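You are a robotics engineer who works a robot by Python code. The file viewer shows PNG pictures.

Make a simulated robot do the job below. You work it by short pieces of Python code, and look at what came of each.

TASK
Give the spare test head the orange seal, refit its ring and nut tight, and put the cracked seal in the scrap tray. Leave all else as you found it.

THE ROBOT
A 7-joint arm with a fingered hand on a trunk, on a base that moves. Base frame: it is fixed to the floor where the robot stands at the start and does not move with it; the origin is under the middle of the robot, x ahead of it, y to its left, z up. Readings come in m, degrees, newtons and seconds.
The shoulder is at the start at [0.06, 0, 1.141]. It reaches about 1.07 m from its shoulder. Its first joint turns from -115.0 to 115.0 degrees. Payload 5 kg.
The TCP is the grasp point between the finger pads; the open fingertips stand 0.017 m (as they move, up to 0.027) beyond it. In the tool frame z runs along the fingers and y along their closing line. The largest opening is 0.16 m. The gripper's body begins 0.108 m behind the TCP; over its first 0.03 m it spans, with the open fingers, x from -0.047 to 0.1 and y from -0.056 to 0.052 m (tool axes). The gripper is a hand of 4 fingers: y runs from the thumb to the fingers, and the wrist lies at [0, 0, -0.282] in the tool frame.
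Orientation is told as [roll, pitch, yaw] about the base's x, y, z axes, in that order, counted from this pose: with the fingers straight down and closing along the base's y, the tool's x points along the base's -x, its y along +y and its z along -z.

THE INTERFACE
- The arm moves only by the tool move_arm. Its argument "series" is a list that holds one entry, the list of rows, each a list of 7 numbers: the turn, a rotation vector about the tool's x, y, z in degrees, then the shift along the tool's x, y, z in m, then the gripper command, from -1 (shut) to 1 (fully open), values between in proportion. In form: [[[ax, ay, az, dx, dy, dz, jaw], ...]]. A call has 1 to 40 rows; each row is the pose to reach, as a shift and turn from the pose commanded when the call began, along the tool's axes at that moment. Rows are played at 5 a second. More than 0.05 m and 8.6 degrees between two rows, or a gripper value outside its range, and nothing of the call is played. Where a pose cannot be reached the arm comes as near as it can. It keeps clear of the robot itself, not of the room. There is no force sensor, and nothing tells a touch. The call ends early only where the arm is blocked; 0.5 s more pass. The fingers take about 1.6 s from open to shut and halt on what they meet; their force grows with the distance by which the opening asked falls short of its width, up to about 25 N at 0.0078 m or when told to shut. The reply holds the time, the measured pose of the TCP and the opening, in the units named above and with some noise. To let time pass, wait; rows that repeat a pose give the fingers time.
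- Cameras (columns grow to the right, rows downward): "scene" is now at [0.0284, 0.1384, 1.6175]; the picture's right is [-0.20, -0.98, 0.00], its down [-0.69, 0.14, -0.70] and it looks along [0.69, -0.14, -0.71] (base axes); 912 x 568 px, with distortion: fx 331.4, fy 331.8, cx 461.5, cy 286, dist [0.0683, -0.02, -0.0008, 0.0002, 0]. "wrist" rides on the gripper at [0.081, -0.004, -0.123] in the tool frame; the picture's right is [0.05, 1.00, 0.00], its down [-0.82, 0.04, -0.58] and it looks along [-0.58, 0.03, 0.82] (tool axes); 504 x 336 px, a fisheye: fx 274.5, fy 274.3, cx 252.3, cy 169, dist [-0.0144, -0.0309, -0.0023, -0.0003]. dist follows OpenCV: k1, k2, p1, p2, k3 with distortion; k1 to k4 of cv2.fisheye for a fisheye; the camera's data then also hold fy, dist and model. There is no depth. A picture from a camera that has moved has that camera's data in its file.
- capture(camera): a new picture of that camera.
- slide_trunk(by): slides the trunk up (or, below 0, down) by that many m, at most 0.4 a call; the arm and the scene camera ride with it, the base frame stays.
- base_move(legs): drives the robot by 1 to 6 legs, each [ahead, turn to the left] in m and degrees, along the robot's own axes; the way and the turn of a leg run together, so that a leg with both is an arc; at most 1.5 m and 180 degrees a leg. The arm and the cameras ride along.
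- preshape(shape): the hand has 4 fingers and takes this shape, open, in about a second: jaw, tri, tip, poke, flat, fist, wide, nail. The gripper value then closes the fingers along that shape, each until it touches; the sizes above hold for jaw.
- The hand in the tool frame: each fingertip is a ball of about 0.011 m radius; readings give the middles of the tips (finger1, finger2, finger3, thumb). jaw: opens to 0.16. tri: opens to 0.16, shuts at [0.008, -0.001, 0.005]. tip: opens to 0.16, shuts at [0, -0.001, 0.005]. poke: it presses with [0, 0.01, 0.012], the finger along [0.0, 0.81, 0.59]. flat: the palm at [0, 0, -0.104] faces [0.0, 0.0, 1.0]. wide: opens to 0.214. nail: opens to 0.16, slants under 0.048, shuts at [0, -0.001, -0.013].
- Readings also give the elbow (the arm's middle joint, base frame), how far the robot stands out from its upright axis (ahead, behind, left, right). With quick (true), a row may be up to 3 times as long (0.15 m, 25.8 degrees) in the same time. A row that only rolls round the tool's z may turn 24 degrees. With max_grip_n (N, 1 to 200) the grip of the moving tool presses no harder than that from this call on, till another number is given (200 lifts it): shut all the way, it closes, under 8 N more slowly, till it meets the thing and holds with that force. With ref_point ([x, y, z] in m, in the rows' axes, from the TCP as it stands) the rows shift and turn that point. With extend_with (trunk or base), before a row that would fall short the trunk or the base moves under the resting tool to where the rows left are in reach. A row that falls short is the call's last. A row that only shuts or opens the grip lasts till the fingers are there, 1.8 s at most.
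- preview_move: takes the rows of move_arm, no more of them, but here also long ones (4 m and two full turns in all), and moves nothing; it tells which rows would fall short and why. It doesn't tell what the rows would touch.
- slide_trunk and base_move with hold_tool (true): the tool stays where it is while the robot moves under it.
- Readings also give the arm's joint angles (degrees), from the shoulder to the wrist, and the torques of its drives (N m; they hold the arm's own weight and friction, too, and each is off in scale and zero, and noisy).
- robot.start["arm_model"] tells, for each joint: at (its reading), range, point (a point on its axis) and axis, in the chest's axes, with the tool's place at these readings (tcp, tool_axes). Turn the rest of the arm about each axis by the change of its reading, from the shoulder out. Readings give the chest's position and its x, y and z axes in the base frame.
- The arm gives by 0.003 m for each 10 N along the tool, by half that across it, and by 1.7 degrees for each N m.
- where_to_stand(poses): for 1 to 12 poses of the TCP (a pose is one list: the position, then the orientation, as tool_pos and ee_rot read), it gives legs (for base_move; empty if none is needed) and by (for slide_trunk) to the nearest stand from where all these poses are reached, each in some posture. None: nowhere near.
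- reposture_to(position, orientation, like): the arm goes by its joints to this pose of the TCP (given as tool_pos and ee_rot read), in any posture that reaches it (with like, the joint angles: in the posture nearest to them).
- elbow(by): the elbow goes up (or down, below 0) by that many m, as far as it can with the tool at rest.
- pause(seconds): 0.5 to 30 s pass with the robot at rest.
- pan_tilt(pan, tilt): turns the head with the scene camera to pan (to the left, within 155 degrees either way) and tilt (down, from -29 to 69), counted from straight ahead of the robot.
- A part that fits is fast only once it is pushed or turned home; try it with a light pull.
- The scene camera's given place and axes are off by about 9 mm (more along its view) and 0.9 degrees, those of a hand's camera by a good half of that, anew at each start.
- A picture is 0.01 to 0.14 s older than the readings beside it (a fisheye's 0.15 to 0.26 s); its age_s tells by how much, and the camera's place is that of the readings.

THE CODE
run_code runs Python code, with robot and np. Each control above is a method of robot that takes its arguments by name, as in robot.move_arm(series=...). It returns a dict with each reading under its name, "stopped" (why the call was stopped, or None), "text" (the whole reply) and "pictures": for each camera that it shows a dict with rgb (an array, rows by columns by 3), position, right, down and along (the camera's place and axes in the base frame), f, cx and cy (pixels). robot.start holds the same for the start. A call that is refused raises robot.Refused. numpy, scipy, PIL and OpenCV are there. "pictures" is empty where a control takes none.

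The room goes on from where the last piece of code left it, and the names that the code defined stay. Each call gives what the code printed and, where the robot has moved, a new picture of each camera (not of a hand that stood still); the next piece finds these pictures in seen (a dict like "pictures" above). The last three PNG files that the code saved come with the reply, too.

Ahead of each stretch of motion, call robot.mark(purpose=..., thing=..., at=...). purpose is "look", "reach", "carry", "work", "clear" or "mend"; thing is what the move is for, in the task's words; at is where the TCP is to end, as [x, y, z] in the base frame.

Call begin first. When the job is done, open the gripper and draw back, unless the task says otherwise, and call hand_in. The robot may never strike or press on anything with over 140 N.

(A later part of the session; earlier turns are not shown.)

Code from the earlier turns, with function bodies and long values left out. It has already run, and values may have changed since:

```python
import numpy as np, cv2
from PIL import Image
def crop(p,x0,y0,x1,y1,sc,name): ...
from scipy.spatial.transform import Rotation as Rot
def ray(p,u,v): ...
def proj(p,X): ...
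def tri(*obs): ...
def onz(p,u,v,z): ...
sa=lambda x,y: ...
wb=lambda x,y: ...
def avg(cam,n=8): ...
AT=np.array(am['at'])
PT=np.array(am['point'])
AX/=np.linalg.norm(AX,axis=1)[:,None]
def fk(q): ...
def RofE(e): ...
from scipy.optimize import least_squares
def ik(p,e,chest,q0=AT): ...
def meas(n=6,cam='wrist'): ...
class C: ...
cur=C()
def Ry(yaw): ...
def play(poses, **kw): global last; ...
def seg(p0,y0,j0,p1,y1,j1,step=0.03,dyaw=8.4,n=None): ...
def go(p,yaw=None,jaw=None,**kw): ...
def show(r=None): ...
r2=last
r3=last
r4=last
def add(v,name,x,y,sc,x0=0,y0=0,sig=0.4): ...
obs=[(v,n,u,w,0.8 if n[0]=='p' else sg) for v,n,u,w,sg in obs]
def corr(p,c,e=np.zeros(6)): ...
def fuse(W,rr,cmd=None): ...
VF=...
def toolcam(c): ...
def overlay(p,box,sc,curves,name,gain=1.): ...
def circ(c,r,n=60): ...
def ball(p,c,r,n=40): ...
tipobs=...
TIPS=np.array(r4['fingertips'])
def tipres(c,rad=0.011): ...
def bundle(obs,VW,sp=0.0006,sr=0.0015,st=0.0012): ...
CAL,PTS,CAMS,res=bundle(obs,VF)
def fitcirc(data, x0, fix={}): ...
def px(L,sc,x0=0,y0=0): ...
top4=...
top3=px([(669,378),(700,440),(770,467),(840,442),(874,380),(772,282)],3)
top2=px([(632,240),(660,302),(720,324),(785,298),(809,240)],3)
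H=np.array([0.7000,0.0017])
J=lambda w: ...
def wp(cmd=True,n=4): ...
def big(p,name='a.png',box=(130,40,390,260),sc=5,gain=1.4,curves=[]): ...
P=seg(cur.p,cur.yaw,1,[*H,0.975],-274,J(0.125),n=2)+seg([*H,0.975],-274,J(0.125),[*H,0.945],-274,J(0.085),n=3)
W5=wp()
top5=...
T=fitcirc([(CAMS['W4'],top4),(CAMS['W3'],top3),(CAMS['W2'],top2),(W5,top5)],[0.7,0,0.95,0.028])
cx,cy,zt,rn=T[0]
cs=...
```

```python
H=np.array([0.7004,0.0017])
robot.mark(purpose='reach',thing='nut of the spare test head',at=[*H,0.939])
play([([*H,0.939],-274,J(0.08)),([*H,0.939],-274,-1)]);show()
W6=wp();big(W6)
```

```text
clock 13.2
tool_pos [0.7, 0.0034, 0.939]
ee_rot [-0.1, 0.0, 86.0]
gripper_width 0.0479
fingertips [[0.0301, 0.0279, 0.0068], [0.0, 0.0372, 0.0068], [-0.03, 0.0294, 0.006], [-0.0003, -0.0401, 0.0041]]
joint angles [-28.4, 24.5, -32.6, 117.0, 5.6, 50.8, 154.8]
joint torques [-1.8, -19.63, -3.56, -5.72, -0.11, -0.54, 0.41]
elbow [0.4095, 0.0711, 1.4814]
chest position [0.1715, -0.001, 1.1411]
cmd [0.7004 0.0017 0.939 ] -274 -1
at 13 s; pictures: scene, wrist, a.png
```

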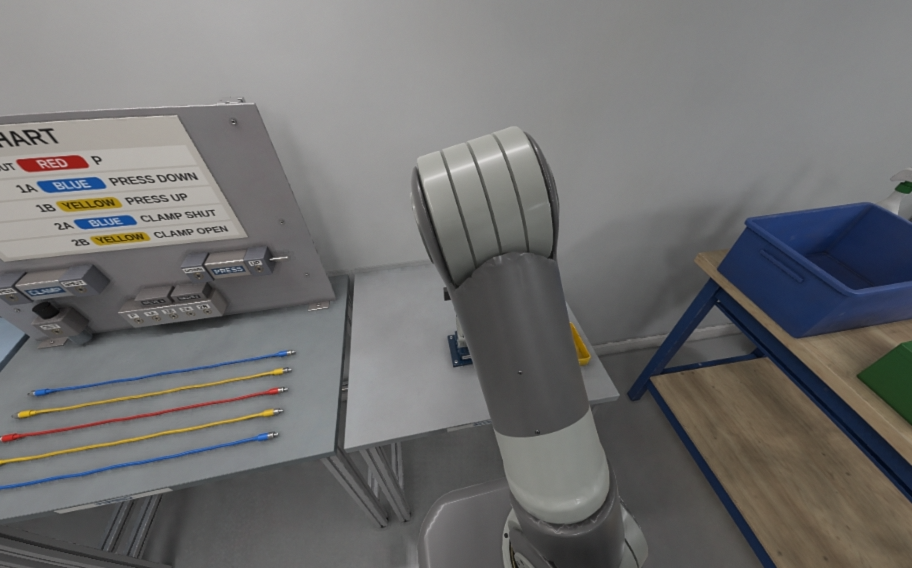

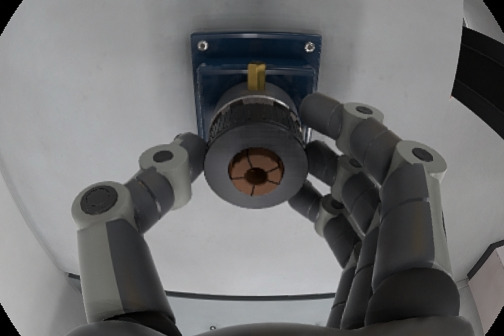

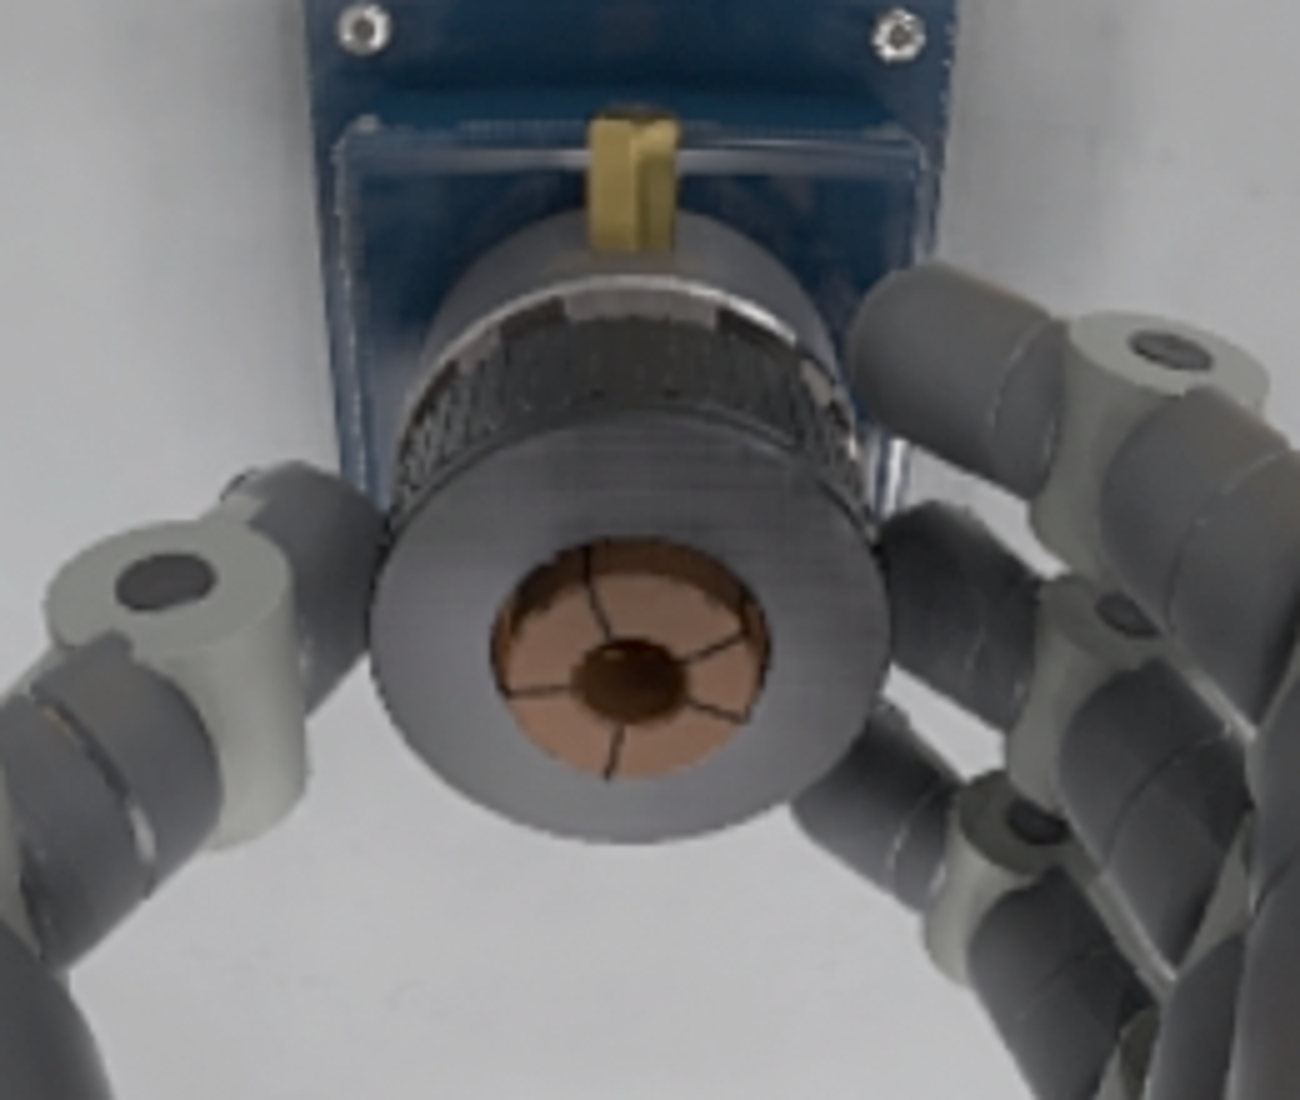

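```python
robot.mark(purpose='work',thing='nut: unscrew',at=[*H,0.942])
P=[]
ys=[-270,-263,-253,-240,-225,-210,-195,-180,-166,-154]
for y in ys: P.append(([*H,0.939+0.003*(y+274)/360],y,-1))
try: play(P)
except robot.Refused as e: print('refused',e)
show()
W7=wp();big(W7)
```

```text
clock 15.6
tool_pos [0.6978, 0.0012, 0.9381]
ee_rot [0.2, -0.4, -153.9]
gripper_width 0.0393
fingertips [[0.03, 0.022, 0.0066], [0.0001, 0.0366, 0.0055], [-0.0298, 0.0144, 0.0046], [-0.0002, -0.036, 0.0046]]
joint angles [-6.5, 21.4, -7.0, 117.0, -9.6, 49.0, 48.5]
joint torques [-3.09, -22.89, 0.7, -11.94, 0.47, -2.31, 0.34]
elbow [0.4087, 0.0141, 1.4879]
chest position [0.171, -0.0014, 1.1411]
cmd [0.7004 0.0017 0.94  ] -154 -1
at 16 s; pictures: scene, wrist, a.png
```

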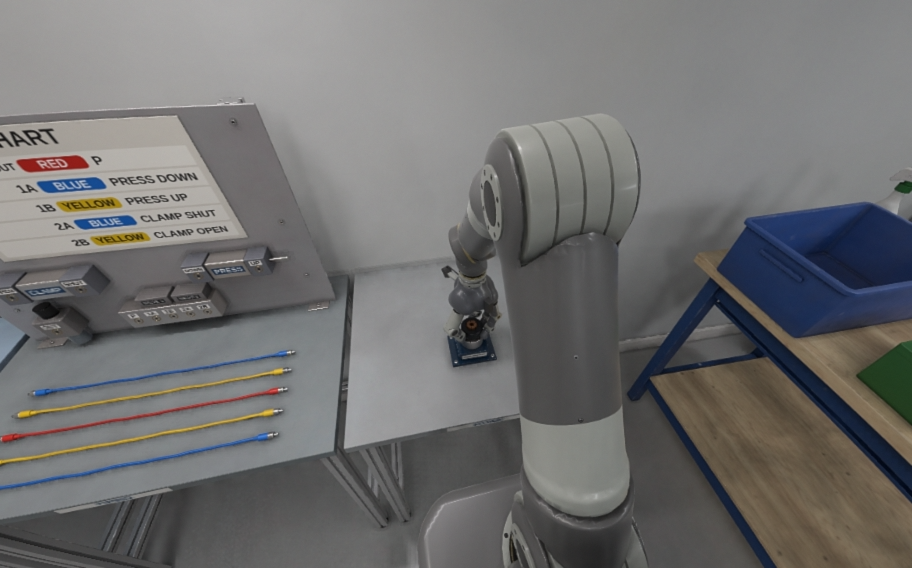

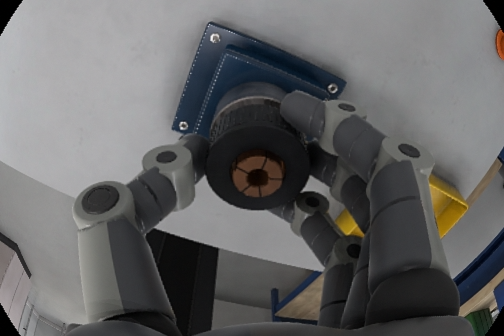

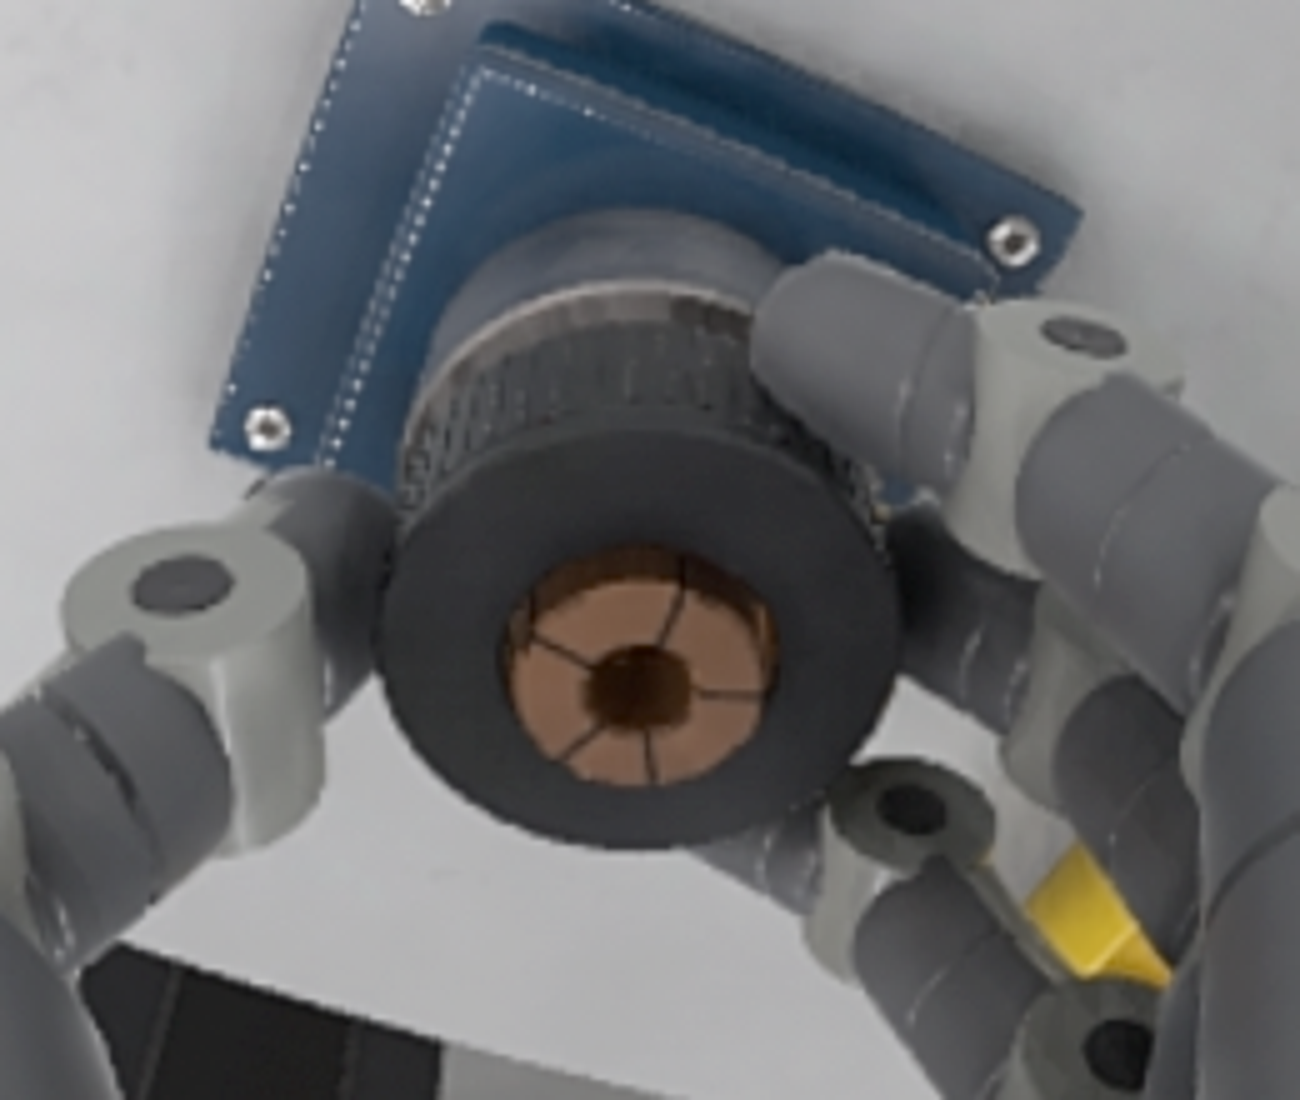

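```python
def jac(q):
    t,R,_=fk(q);Jm=np.zeros((6,7))
    for i in range(7):
        q2=np.array(q,float);q2[i]+=0.01;t2,R2,_=fk(q2)
        Jm[:3,i]=(t2-t)/np.radians(.01);Jm[3:,i]=Rot.from_matrix(R2@R.T).as_rotvec()/np.radians(.01)
    return Jm
# gravity model from free poses
def links(q):
    R=np.eye(3);t=np.zeros(3);out=[]
    for i in range(7):
        p=R@PT[i]+t;a=R@AX[i]
        Ri=Rot.from_rotvec(AX[i]*np.radians(q[i]-AT[i])).as_matrix()
        t=t+R@(PT[i]-Ri@PT[i]);R=R@Ri;out.append((p,a,R.copy(),t.copy()))
    return out
def greg(q):
    L=links(q);tcp,_,pts=fk(q)
    ms=[(3,pts[3]),(6,pts[5]),(6,tcp)]
    A=np.zeros((7,3))
    for k,(n,c) in enumerate(ms):
        for i in range(n+1 if n==6 else n):
            A[i,k]=L[i][1]@np.cross(c-L[i][0],[0,0,9.81])
    return A
free=[([18.6,8.1,-9.4,103.8,-21.6,80.7,-141.4],[-1.78,-17.67,-0.34,-9.21,0.04,-0.34,0.37]),([18.6,8.1,-9.4,103.8,-21.6,80.7,-141.4],[-2.33,-17.53,-0.65,-9.34,-0.06,-0.21,0.37])]+[(q['joint angles'],q['joint torques']) for q in(r2,r3,r4)]+[([-28.6,23.8,-32.9,116.8,4.8,51.6,155.1],[-2.02,-19.25,-3.61,-6.61,-0.01,-0.48,0.32])]
def gfit():
    global GM
    A=np.vstack([np.c_[greg(q),np.eye(7)] for q,t in free]);b=np.concatenate([t for q,t in free])
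    GM=np.linalg.lstsq(np.vstack([A,np.c_[np.zeros((7,3)),np.eye(7)*0.3]]),np.r_[b,np.zeros(7)],rcond=None)[0]
    print(GM.round(2),(A@GM-b).reshape(-1,7).std(0).round(2))
gfit()
def wrench(rr=None):
    rr=rr or last;q=rr['joint angles'];d=np.array(rr['joint torques'])-np.c_[greg(q),np.eye(7)]@GM
    Jm=jac(q);sg=np.array([.4,.5,.4,.4,.1,.15,.04])
    A=np.vstack([Jm.T/sg[:,None],np.diag([0,0,0,1/.3,1/.3,0])]);w=np.linalg.lstsq(A,np.r_[d/sg,np.zeros(6)],rcond=None)[0]
    print('hand pushes F',w[:3].round(1),'M',w[3:].round(2),' dev mm',((np.array(rr['tool_pos'])-cur.p)*1000).round(1));return w
wrench()
from scipy.ndimage import map_coordinates,gaussian_filter
def edgefit(p,c,r,angs,chan=None,sign=0,w=0.0015,fix={},show_=False):
    g=p['rgb'].astype(float);g=g.mean(2) if chan is None else g@np.array(chan)
    L=[];rs=np.linspace(r-w,r+w,41)
    for a in np.radians(angs):
        X=np.array(c)+np.outer(rs,[np.cos(a),np.sin(a),0]);uv=proj(p,X)
        v=map_coordinates(g,[uv[:,1],uv[:,0]],order=3);d=np.gradient(v);d=np.abs(d) if sign==0 else d*sign
        k=np.argmax(d[1:-1])+1;L.append(tuple(uv[k]))
    return L
for W,yaw in((W6,-274),(W7,-154)):
    far=np.arange(-100,101,10)+yaw
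    L=edgefit(W,[*H,0.950],0.028,np.r_[np.arange(-75,20,5),np.arange(-75,20,5)][:19]+yaw+ (55-0),w=0.004,sign=1)
    print('nut',fitcirc([(W,L)],[0.7,0,0.95,0.028],{2:0.95,3:0.028}))
    L=edgefit(W,[*H,0.954],0.013,np.arange(0,360,10),chan=[1,0,-1],w=0.004,sign=-1)
    print('seal',fitcirc([(W,L)],[0.7,0,0.95,0.028],{2:0.954}))
im=Image.new('RGB',(1440,900))
for k,W in enumerate((W6,W7)):
    big(W,'t.png',box=(198,75,318,225),sc=6,gain=1.8);im.paste(Image.open('t.png'),(720*k,0))
im.save('a.png')
```

```text
[  3.59 -11.44  14.37  -1.73  -0.69  -0.26   1.81  -0.05  -0.42   0.35] [0.4  0.23 0.27 0.27 0.05 0.17 0.03]
hand pushes F [9.3 3.2 1.7] M [ 0.04 -0.03  0.01]  dev mm [-2.6 -0.5 -1.9]
nut (array([0.7   , 0.0021, 0.95  , 0.028 ]), np.float64(1.14))
seal (array([0.6999, 0.0017, 0.954 , 0.0141]), np.float64(1.17))
nut (array([ 6.991e-01, -3.000e-04,  9.500e-01,  2.800e-02]), np.float64(0.56))
seal (array([ 6.987e-01, -2.000e-04,  9.540e-01,  1.340e-02]), np.float64(0.78))
at 16 s; pictures: t.png, a.png
```

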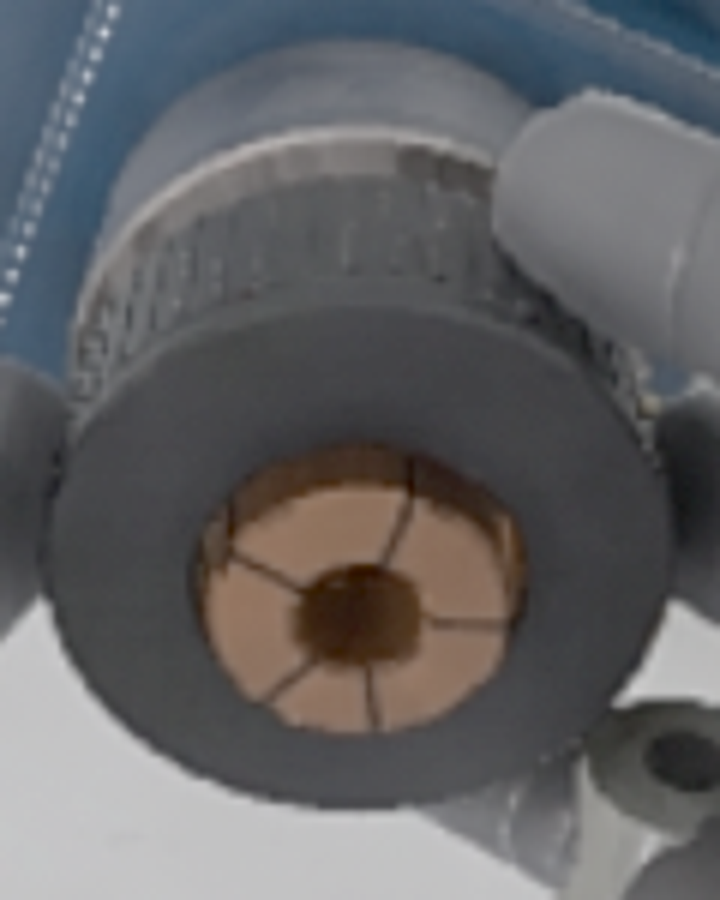

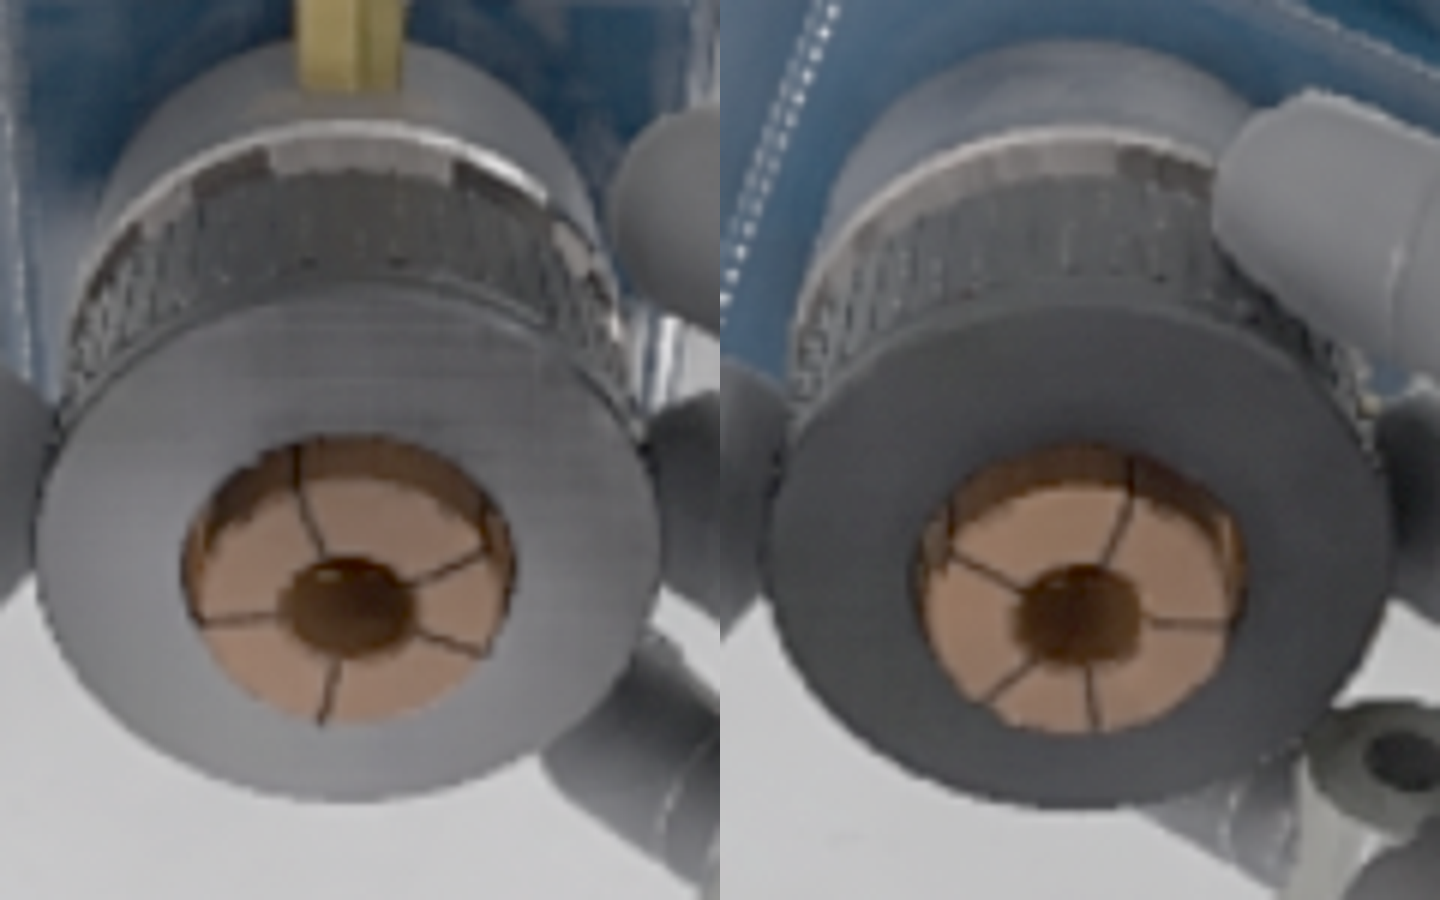

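```python
robot.mark(purpose='work',thing='nut: unscrew',at=[*H,0.945])
P=[]
ys=[-146,-132]+list(np.linspace(-114,34,9))+[45,50]
for y in ys:
    e=Ry(y)@np.array([-0.001,0,0])
    P.append((np.array([*H,0.939+0.003*(y+274)/360])+e,y,-1))
P.append((P[-1][0]+[0,0,0.0035],50,-1))
play(P);show();wrench()
W8=wp();big(W8)
```

```text
clock 18.7
tool_pos [0.7021, 0.0007, 0.9399]
ee_rot [-0.1, 0.2, 50.2]
gripper_width 0.0391
fingertips [[0.03, 0.022, 0.0066], [-0.0001, 0.0359, 0.0063], [-0.0305, 0.0134, 0.0043], [-0.0002, -0.036, 0.0046]]
joint angles [28.3, 24.7, 33.5, 116.5, -33.2, 51.7, -136.9]
joint torques [-2.9, -23.49, 5.09, -8.32, 0.47, 0.09, 0.34]
elbow [0.4085, -0.0713, 1.4787]
chest position [0.1731, -0.0001, 1.1405]
cmd [0.701  0.0025 0.9452] 50 -1
hand pushes F [-2.1  2.6 11.4] M [ 0.02 -0.05  0.01]  dev mm [ 1.1 -1.8 -5.3]
at 19 s; pictures: scene, wrist, a.png
```

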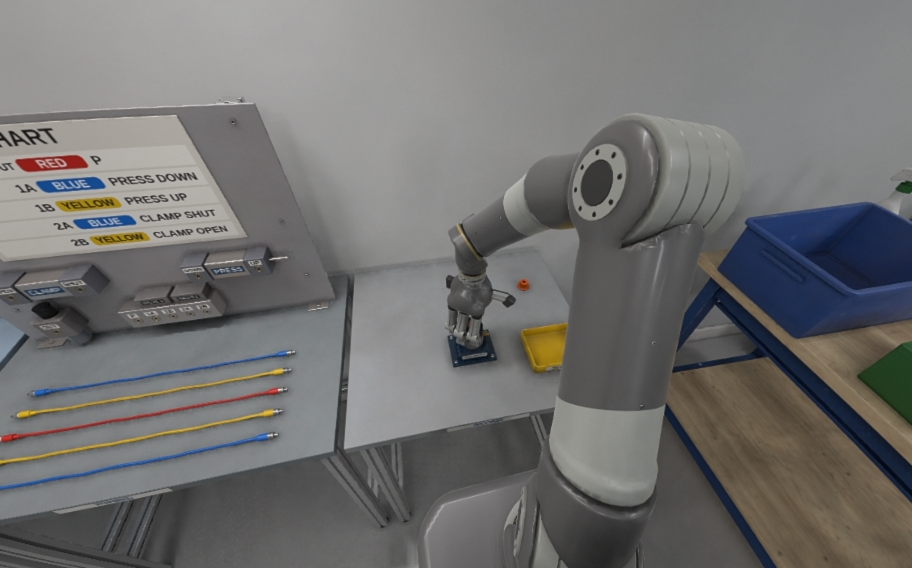

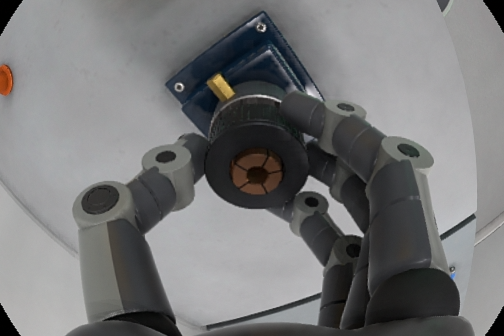

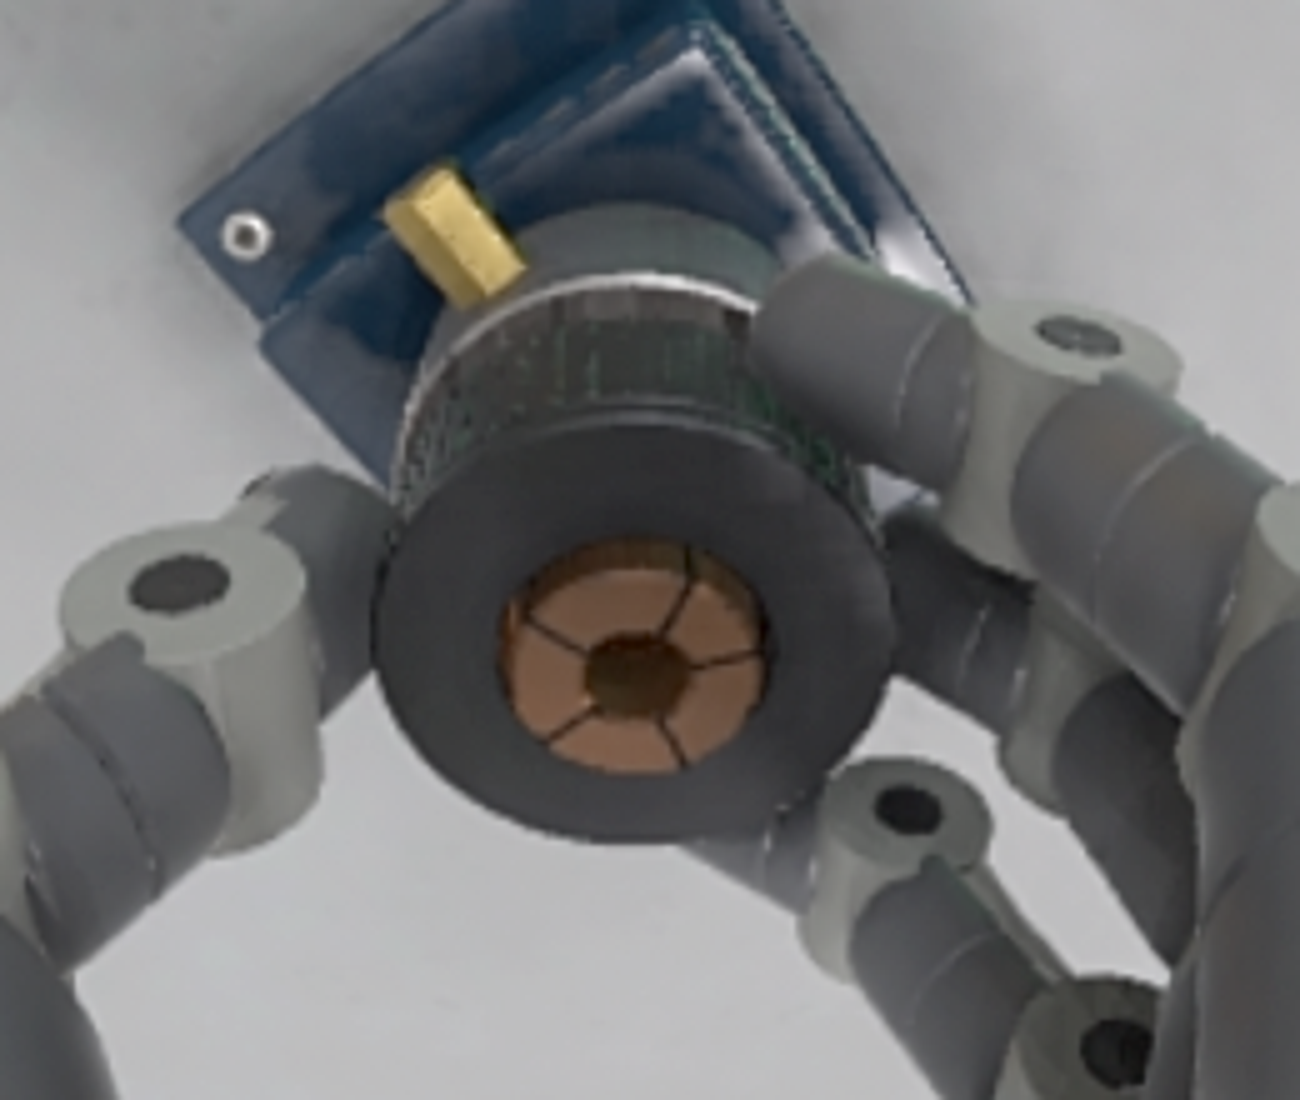

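```python
def rows_of(poses):
    Rc=Ry(cur.yaw);return [[0,0,float(-(y-cur.yaw)),*map(float,Rc.T@(np.array(p)-cur.p)),float(j)] for p,y,j in poses]
P=[(np.array([*H,0.9435])+Ry(y)@np.array([-0.001,0,0]),y,-1) for y in (58,70,82,92)]
pv=robot.preview_move(series=[rows_of(P)]);print(pv['text'])
```

```text
every row is in reach
fingertips at the last pose, as now bent (base frame): [[0.68, -0.028, 0.938], [0.665, 0.002, 0.938], [0.686, 0.032, 0.939], [0.737, 0.004, 0.94]]
at 19 s; pictures: scene, wrist
```

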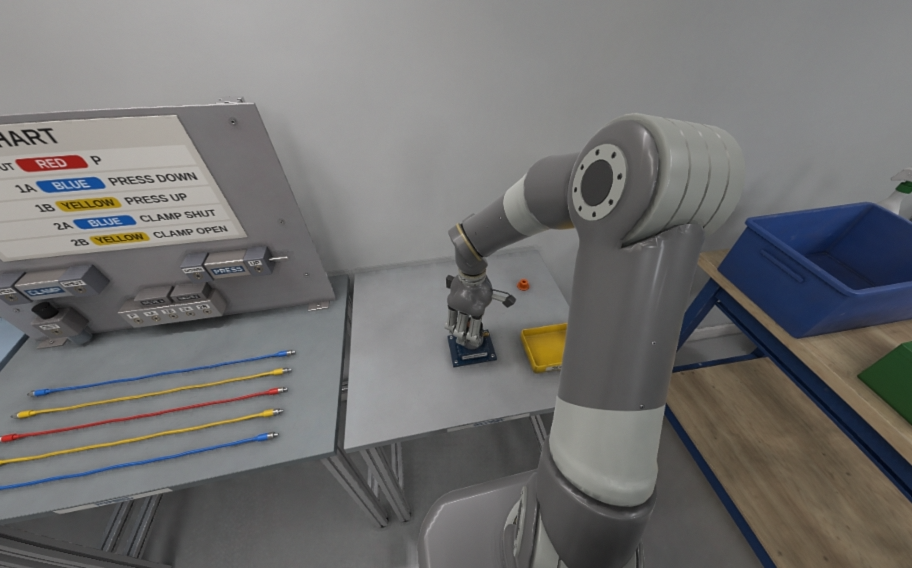

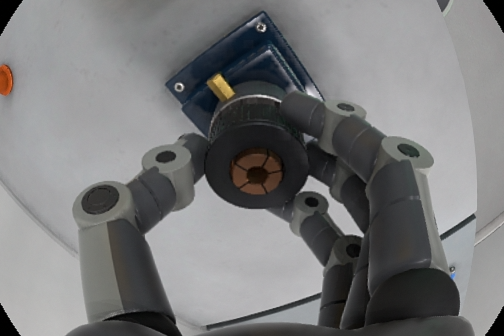

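```python
robot.mark(purpose='work',thing='nut: unscrew',at=[*H,0.9435])
play(P);show();wrench()
W9=wp();big(W9)
```

```text
clock 19.9
tool_pos [0.6999, 0.002, 0.9405]
ee_rot [0.2, -0.2, 92.3]
gripper_width 0.0386
fingertips [[0.03, 0.022, 0.0066], [-0.0001, 0.0359, 0.0063], [-0.0305, 0.0134, 0.0043], [-0.0002, -0.036, 0.0046]]
joint angles [37.8, 28.0, 45.1, 116.7, -41.5, 53.9, -173.1]
joint torques [-1.96, -21.28, 5.09, -8.18, -0.12, -0.04, 0.37]
elbow [0.4106, -0.1049, 1.4721]
chest position [0.1727, -0.0002, 1.1407]
cmd [0.7004 0.0027 0.9435] 92 -1
hand pushes F [-0.5 -0.1  8.1] M [-0.26  0.09 -0.02]  dev mm [-0.5 -0.7 -3. ]
at 20 s; pictures: scene, wrist, a.png
```

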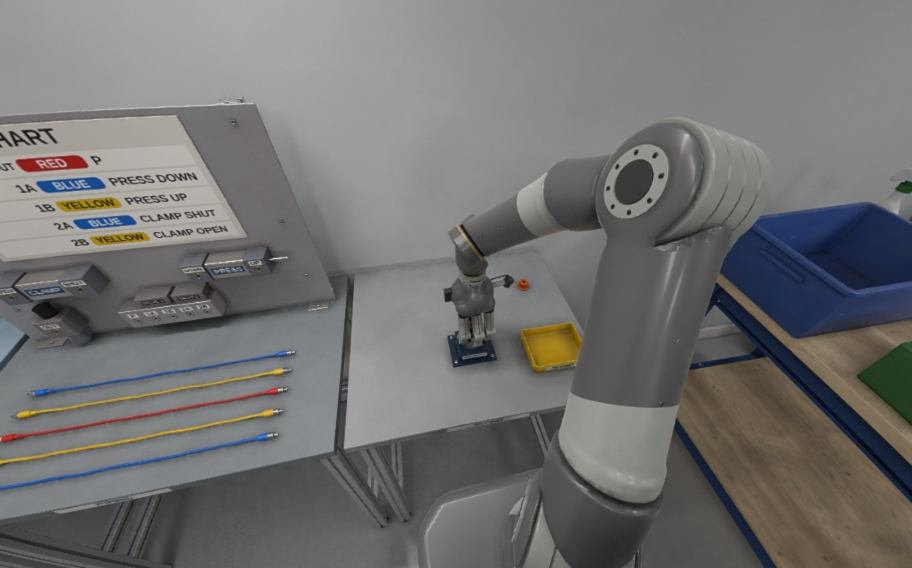

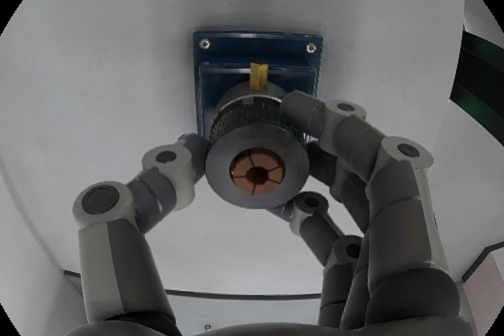

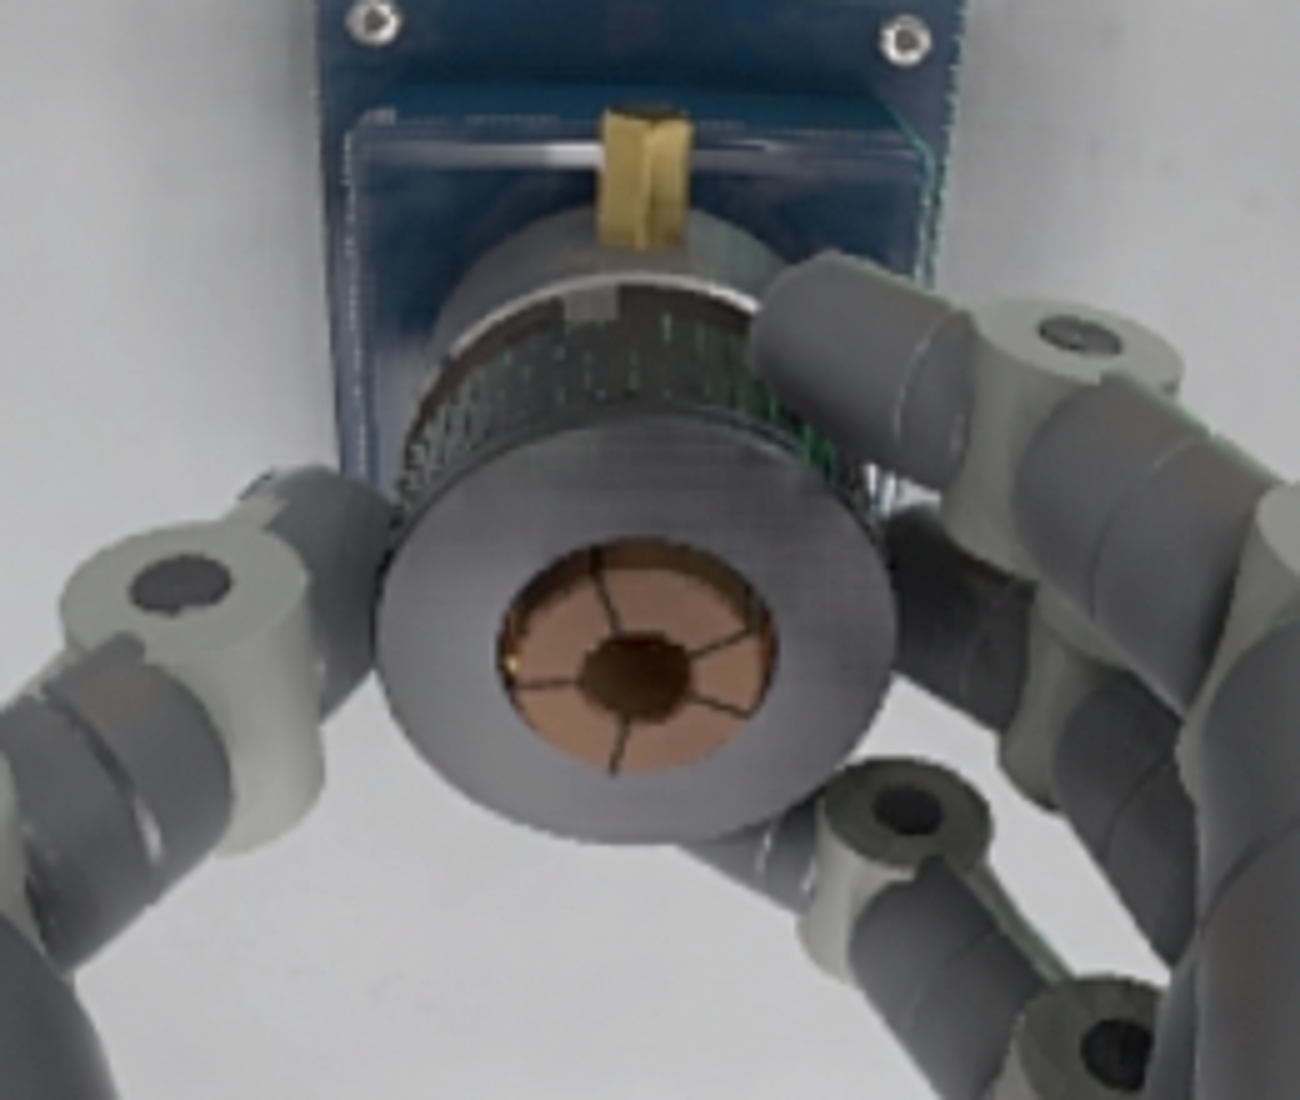

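```python
def turn(y0,y1,step=22):
    d=abs(y1-y0);sg=np.sign(y1-y0)
    ramp=[0.4,0.75]
    n=max(0,int(np.ceil(d/step-2*sum(ramp))))
    w=np.array(ramp+[1]*n+ramp[::-1]);return list(y0+sg*d*np.cumsum(w)/w.sum())
robot.mark(purpose='work',thing='nut: new grip to unscrew further',at=[*H,0.9405])
z=0.9405
P=[([*H,z],92,-1),([*H,z],92,J(0.078))]+[([*H,z],y,J(0.078)) for y in turn(92,-262,23.5)]+[([*H,z],-262,-1)]
play(P);show();wrench()
W10=wp();big(W10)
```

```text
clock 26.5
tool_pos [0.6996, 0.0019, 0.9403]
ee_rot [0.2, -0.1, 98.0]
gripper_width 0.0471
fingertips [[0.03, 0.0281, 0.0061], [0.0003, 0.0387, 0.0071], [-0.0299, 0.0287, 0.0061], [-0.0001, -0.0389, 0.0037]]
joint angles [-23.2, 23.3, -26.6, 116.5, 1.6, 50.8, 146.2]
joint torques [-1.62, -20.35, -2.51, -6.3, -0.07, -0.45, 0.43]
elbow [0.4104, 0.0566, 1.4833]
chest position [0.1716, 0.0004, 1.1396]
cmd [0.7004 0.0017 0.9405] -262 -1
hand pushes F [-0.4 -0.   0.8] M [-0.12 -0.18 -0.08]  dev mm [-0.8  0.2 -0.2]
at 26 s; pictures: scene, wrist, a.png
```

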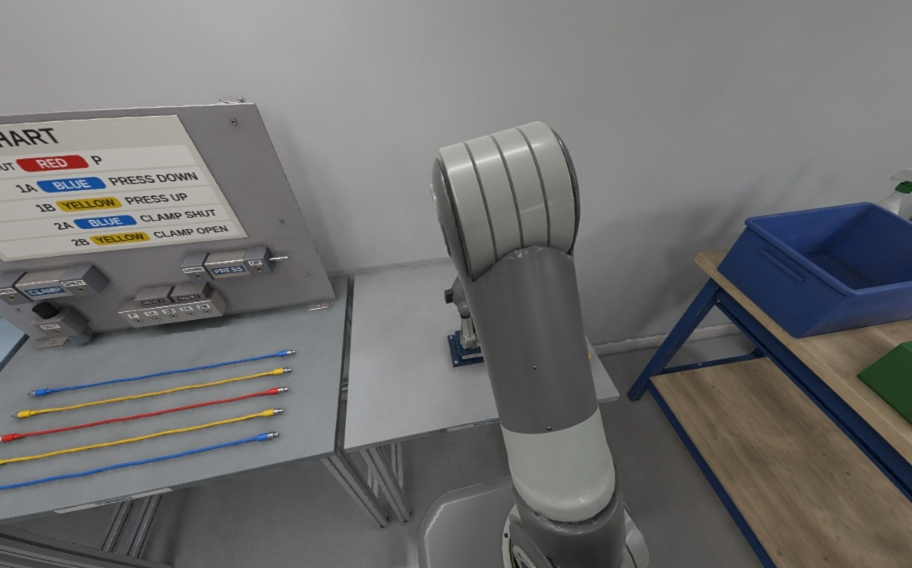

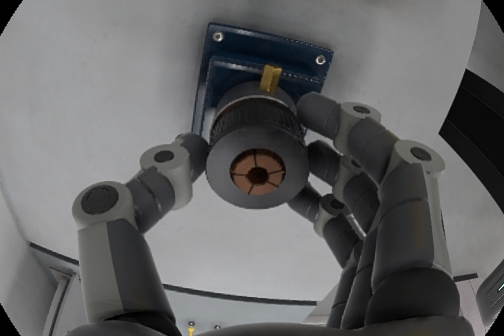

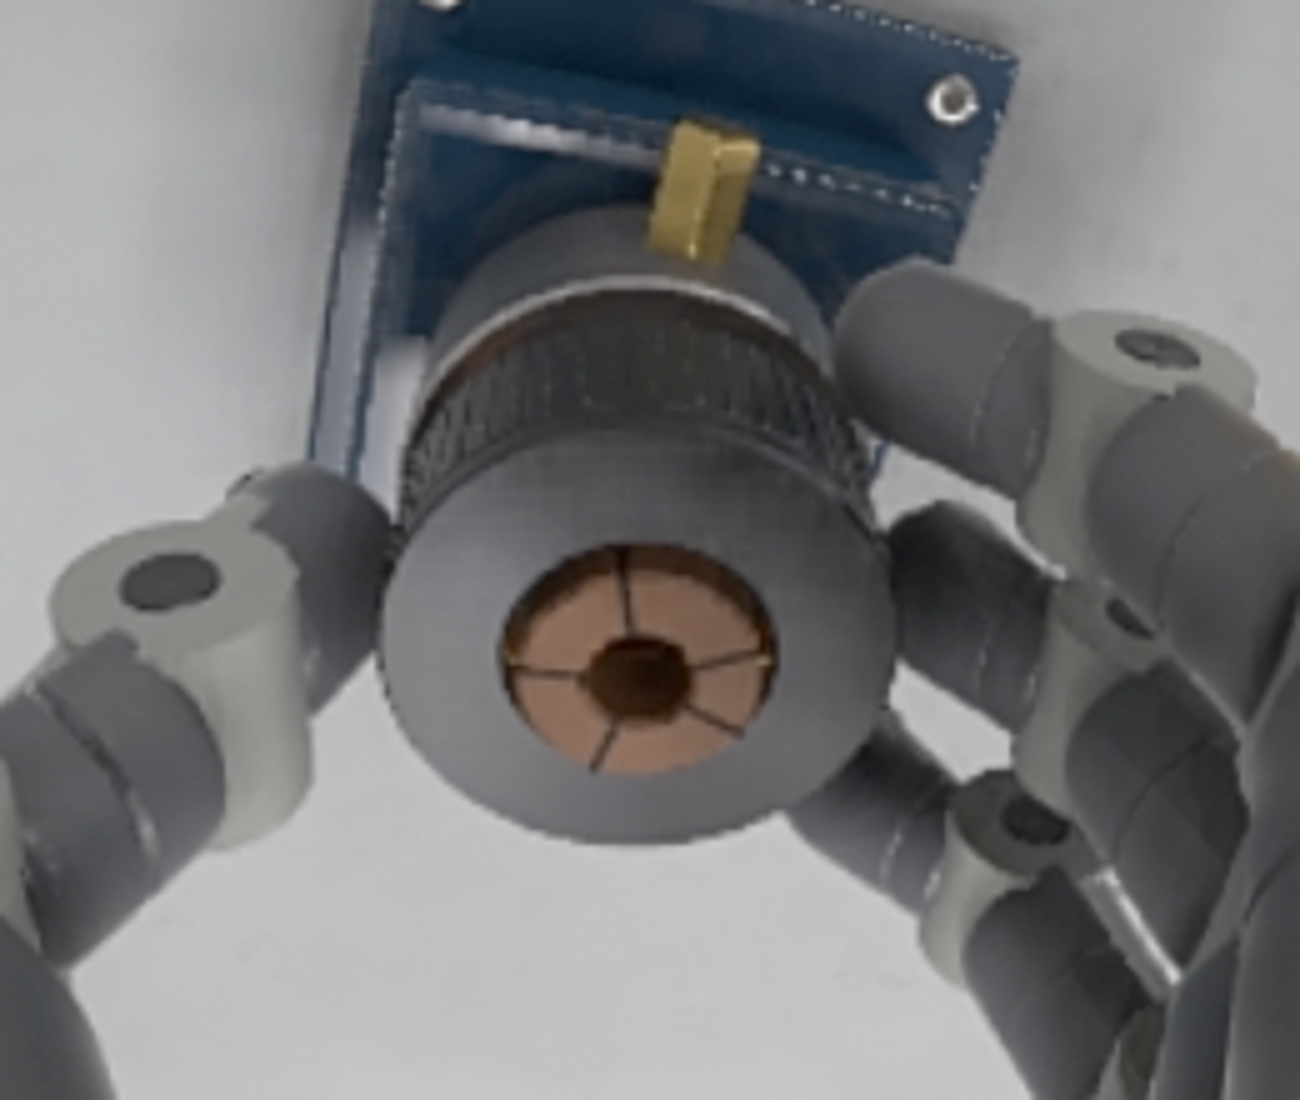

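```python
robot.mark(purpose='work',thing='nut: unscrew',at=[*H,0.9445])
ys=turn(-262,-72,20)
P=[([*H,0.9415+0.003*(k+1)/len(ys)],y,-1) for k,y in enumerate(ys)]
play(P);show();wrench()
W11=wp();big(W11)
```

```text
clock 29.4
tool_pos [0.7005, -0.0022, 0.9429]
ee_rot [0.0, -0.4, -72.2]
gripper_width 0.0367
fingertips [[0.0293, 0.0226, 0.0065], [0.0005, 0.0359, 0.006], [-0.0302, 0.0101, 0.0061], [0.0004, -0.0355, 0.0035]]
joint angles [11.3, 21.2, 13.0, 116.9, -20.4, 49.4, -24.5]
joint torques [-6.47, -21.93, 5.46, -9.17, 1.64, -0.1, 0.37]
elbow [0.4049, -0.0262, 1.4876]
chest position [0.1709, -0.0009, 1.1401]
cmd [0.7004 0.0017 0.9445] -72.0 -1
hand pushes F [1.1 9.6 5.9] M [ 0.05  0.36 -0.03]  dev mm [ 0.1 -3.9 -1.6]
at 29 s; pictures: scene, wrist, a.png
```

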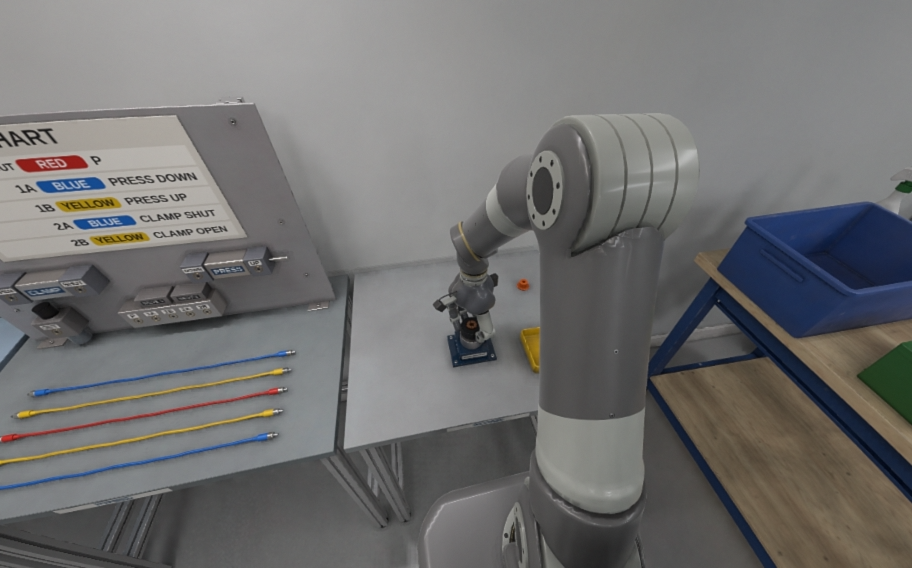

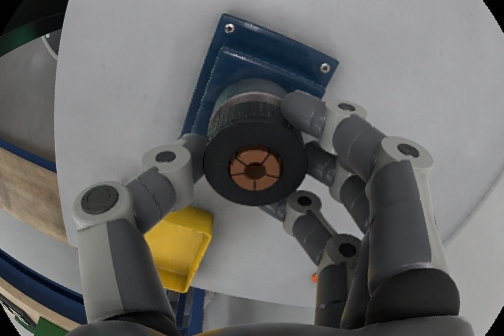

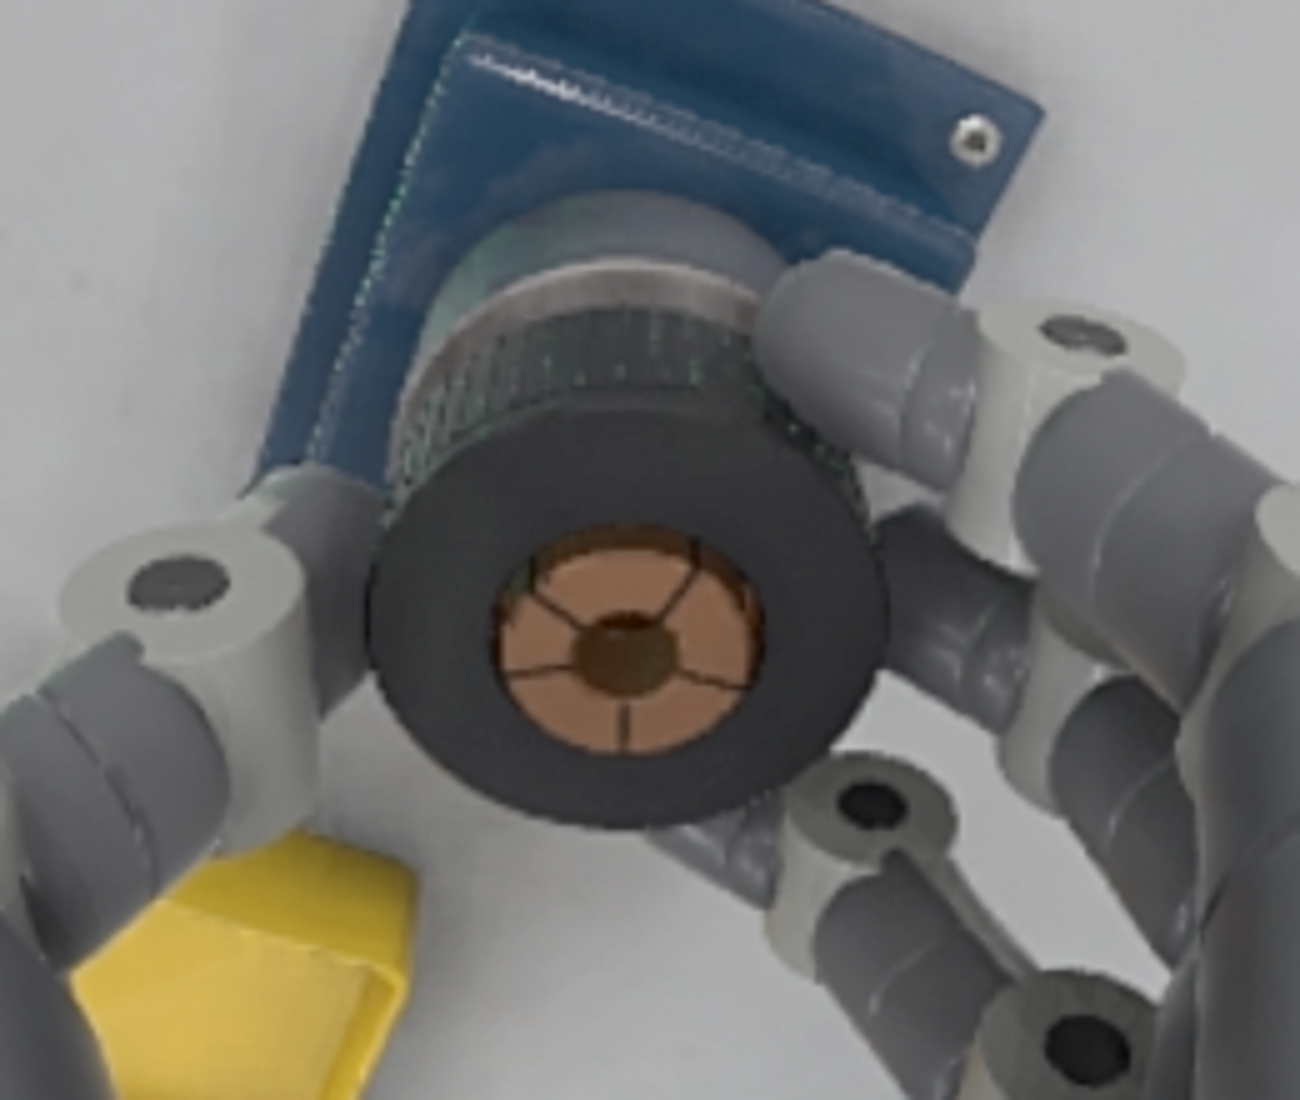

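```python
robot.mark(purpose='work',thing='nut: unscrew',at=[*H,0.946])
ys=turn(-72,10,18)
P=[(np.array([*H,0.9445+0.002*(k+1)/len(ys)])+Ry(y)@np.array([-0.0028,0,0]),y,-1) for k,y in enumerate(ys)]
play(P);show();wrench()
W12=wp();big(W12)
```

```text
clock 31.2
tool_pos [0.7035, 0.0018, 0.9423]
ee_rot [0.1, -0.1, 10.3]
gripper_width 0.0366
fingertips [[0.029, 0.0232, 0.0072], [0.0005, 0.0359, 0.006], [-0.0302, 0.0084, 0.0058], [-0.0003, -0.0375, 0.0032]]
joint angles [26.0, 23.9, 30.5, 116.2, -30.6, 51.5, -99.2]
joint torques [-3.54, -22.53, 5.42, -9.23, 0.72, -0.59, 0.35]
elbow [0.409, -0.0658, 1.4793]
chest position [0.1709, -0.0004, 1.1403]
cmd [0.7032 0.0022 0.9465] 10.0 -1
hand pushes F [0.9 4.1 8.1] M [-0.    0.04 -0.  ]  dev mm [ 0.3 -0.4 -4.2]
at 31 s; pictures: scene, wrist, a.png
```

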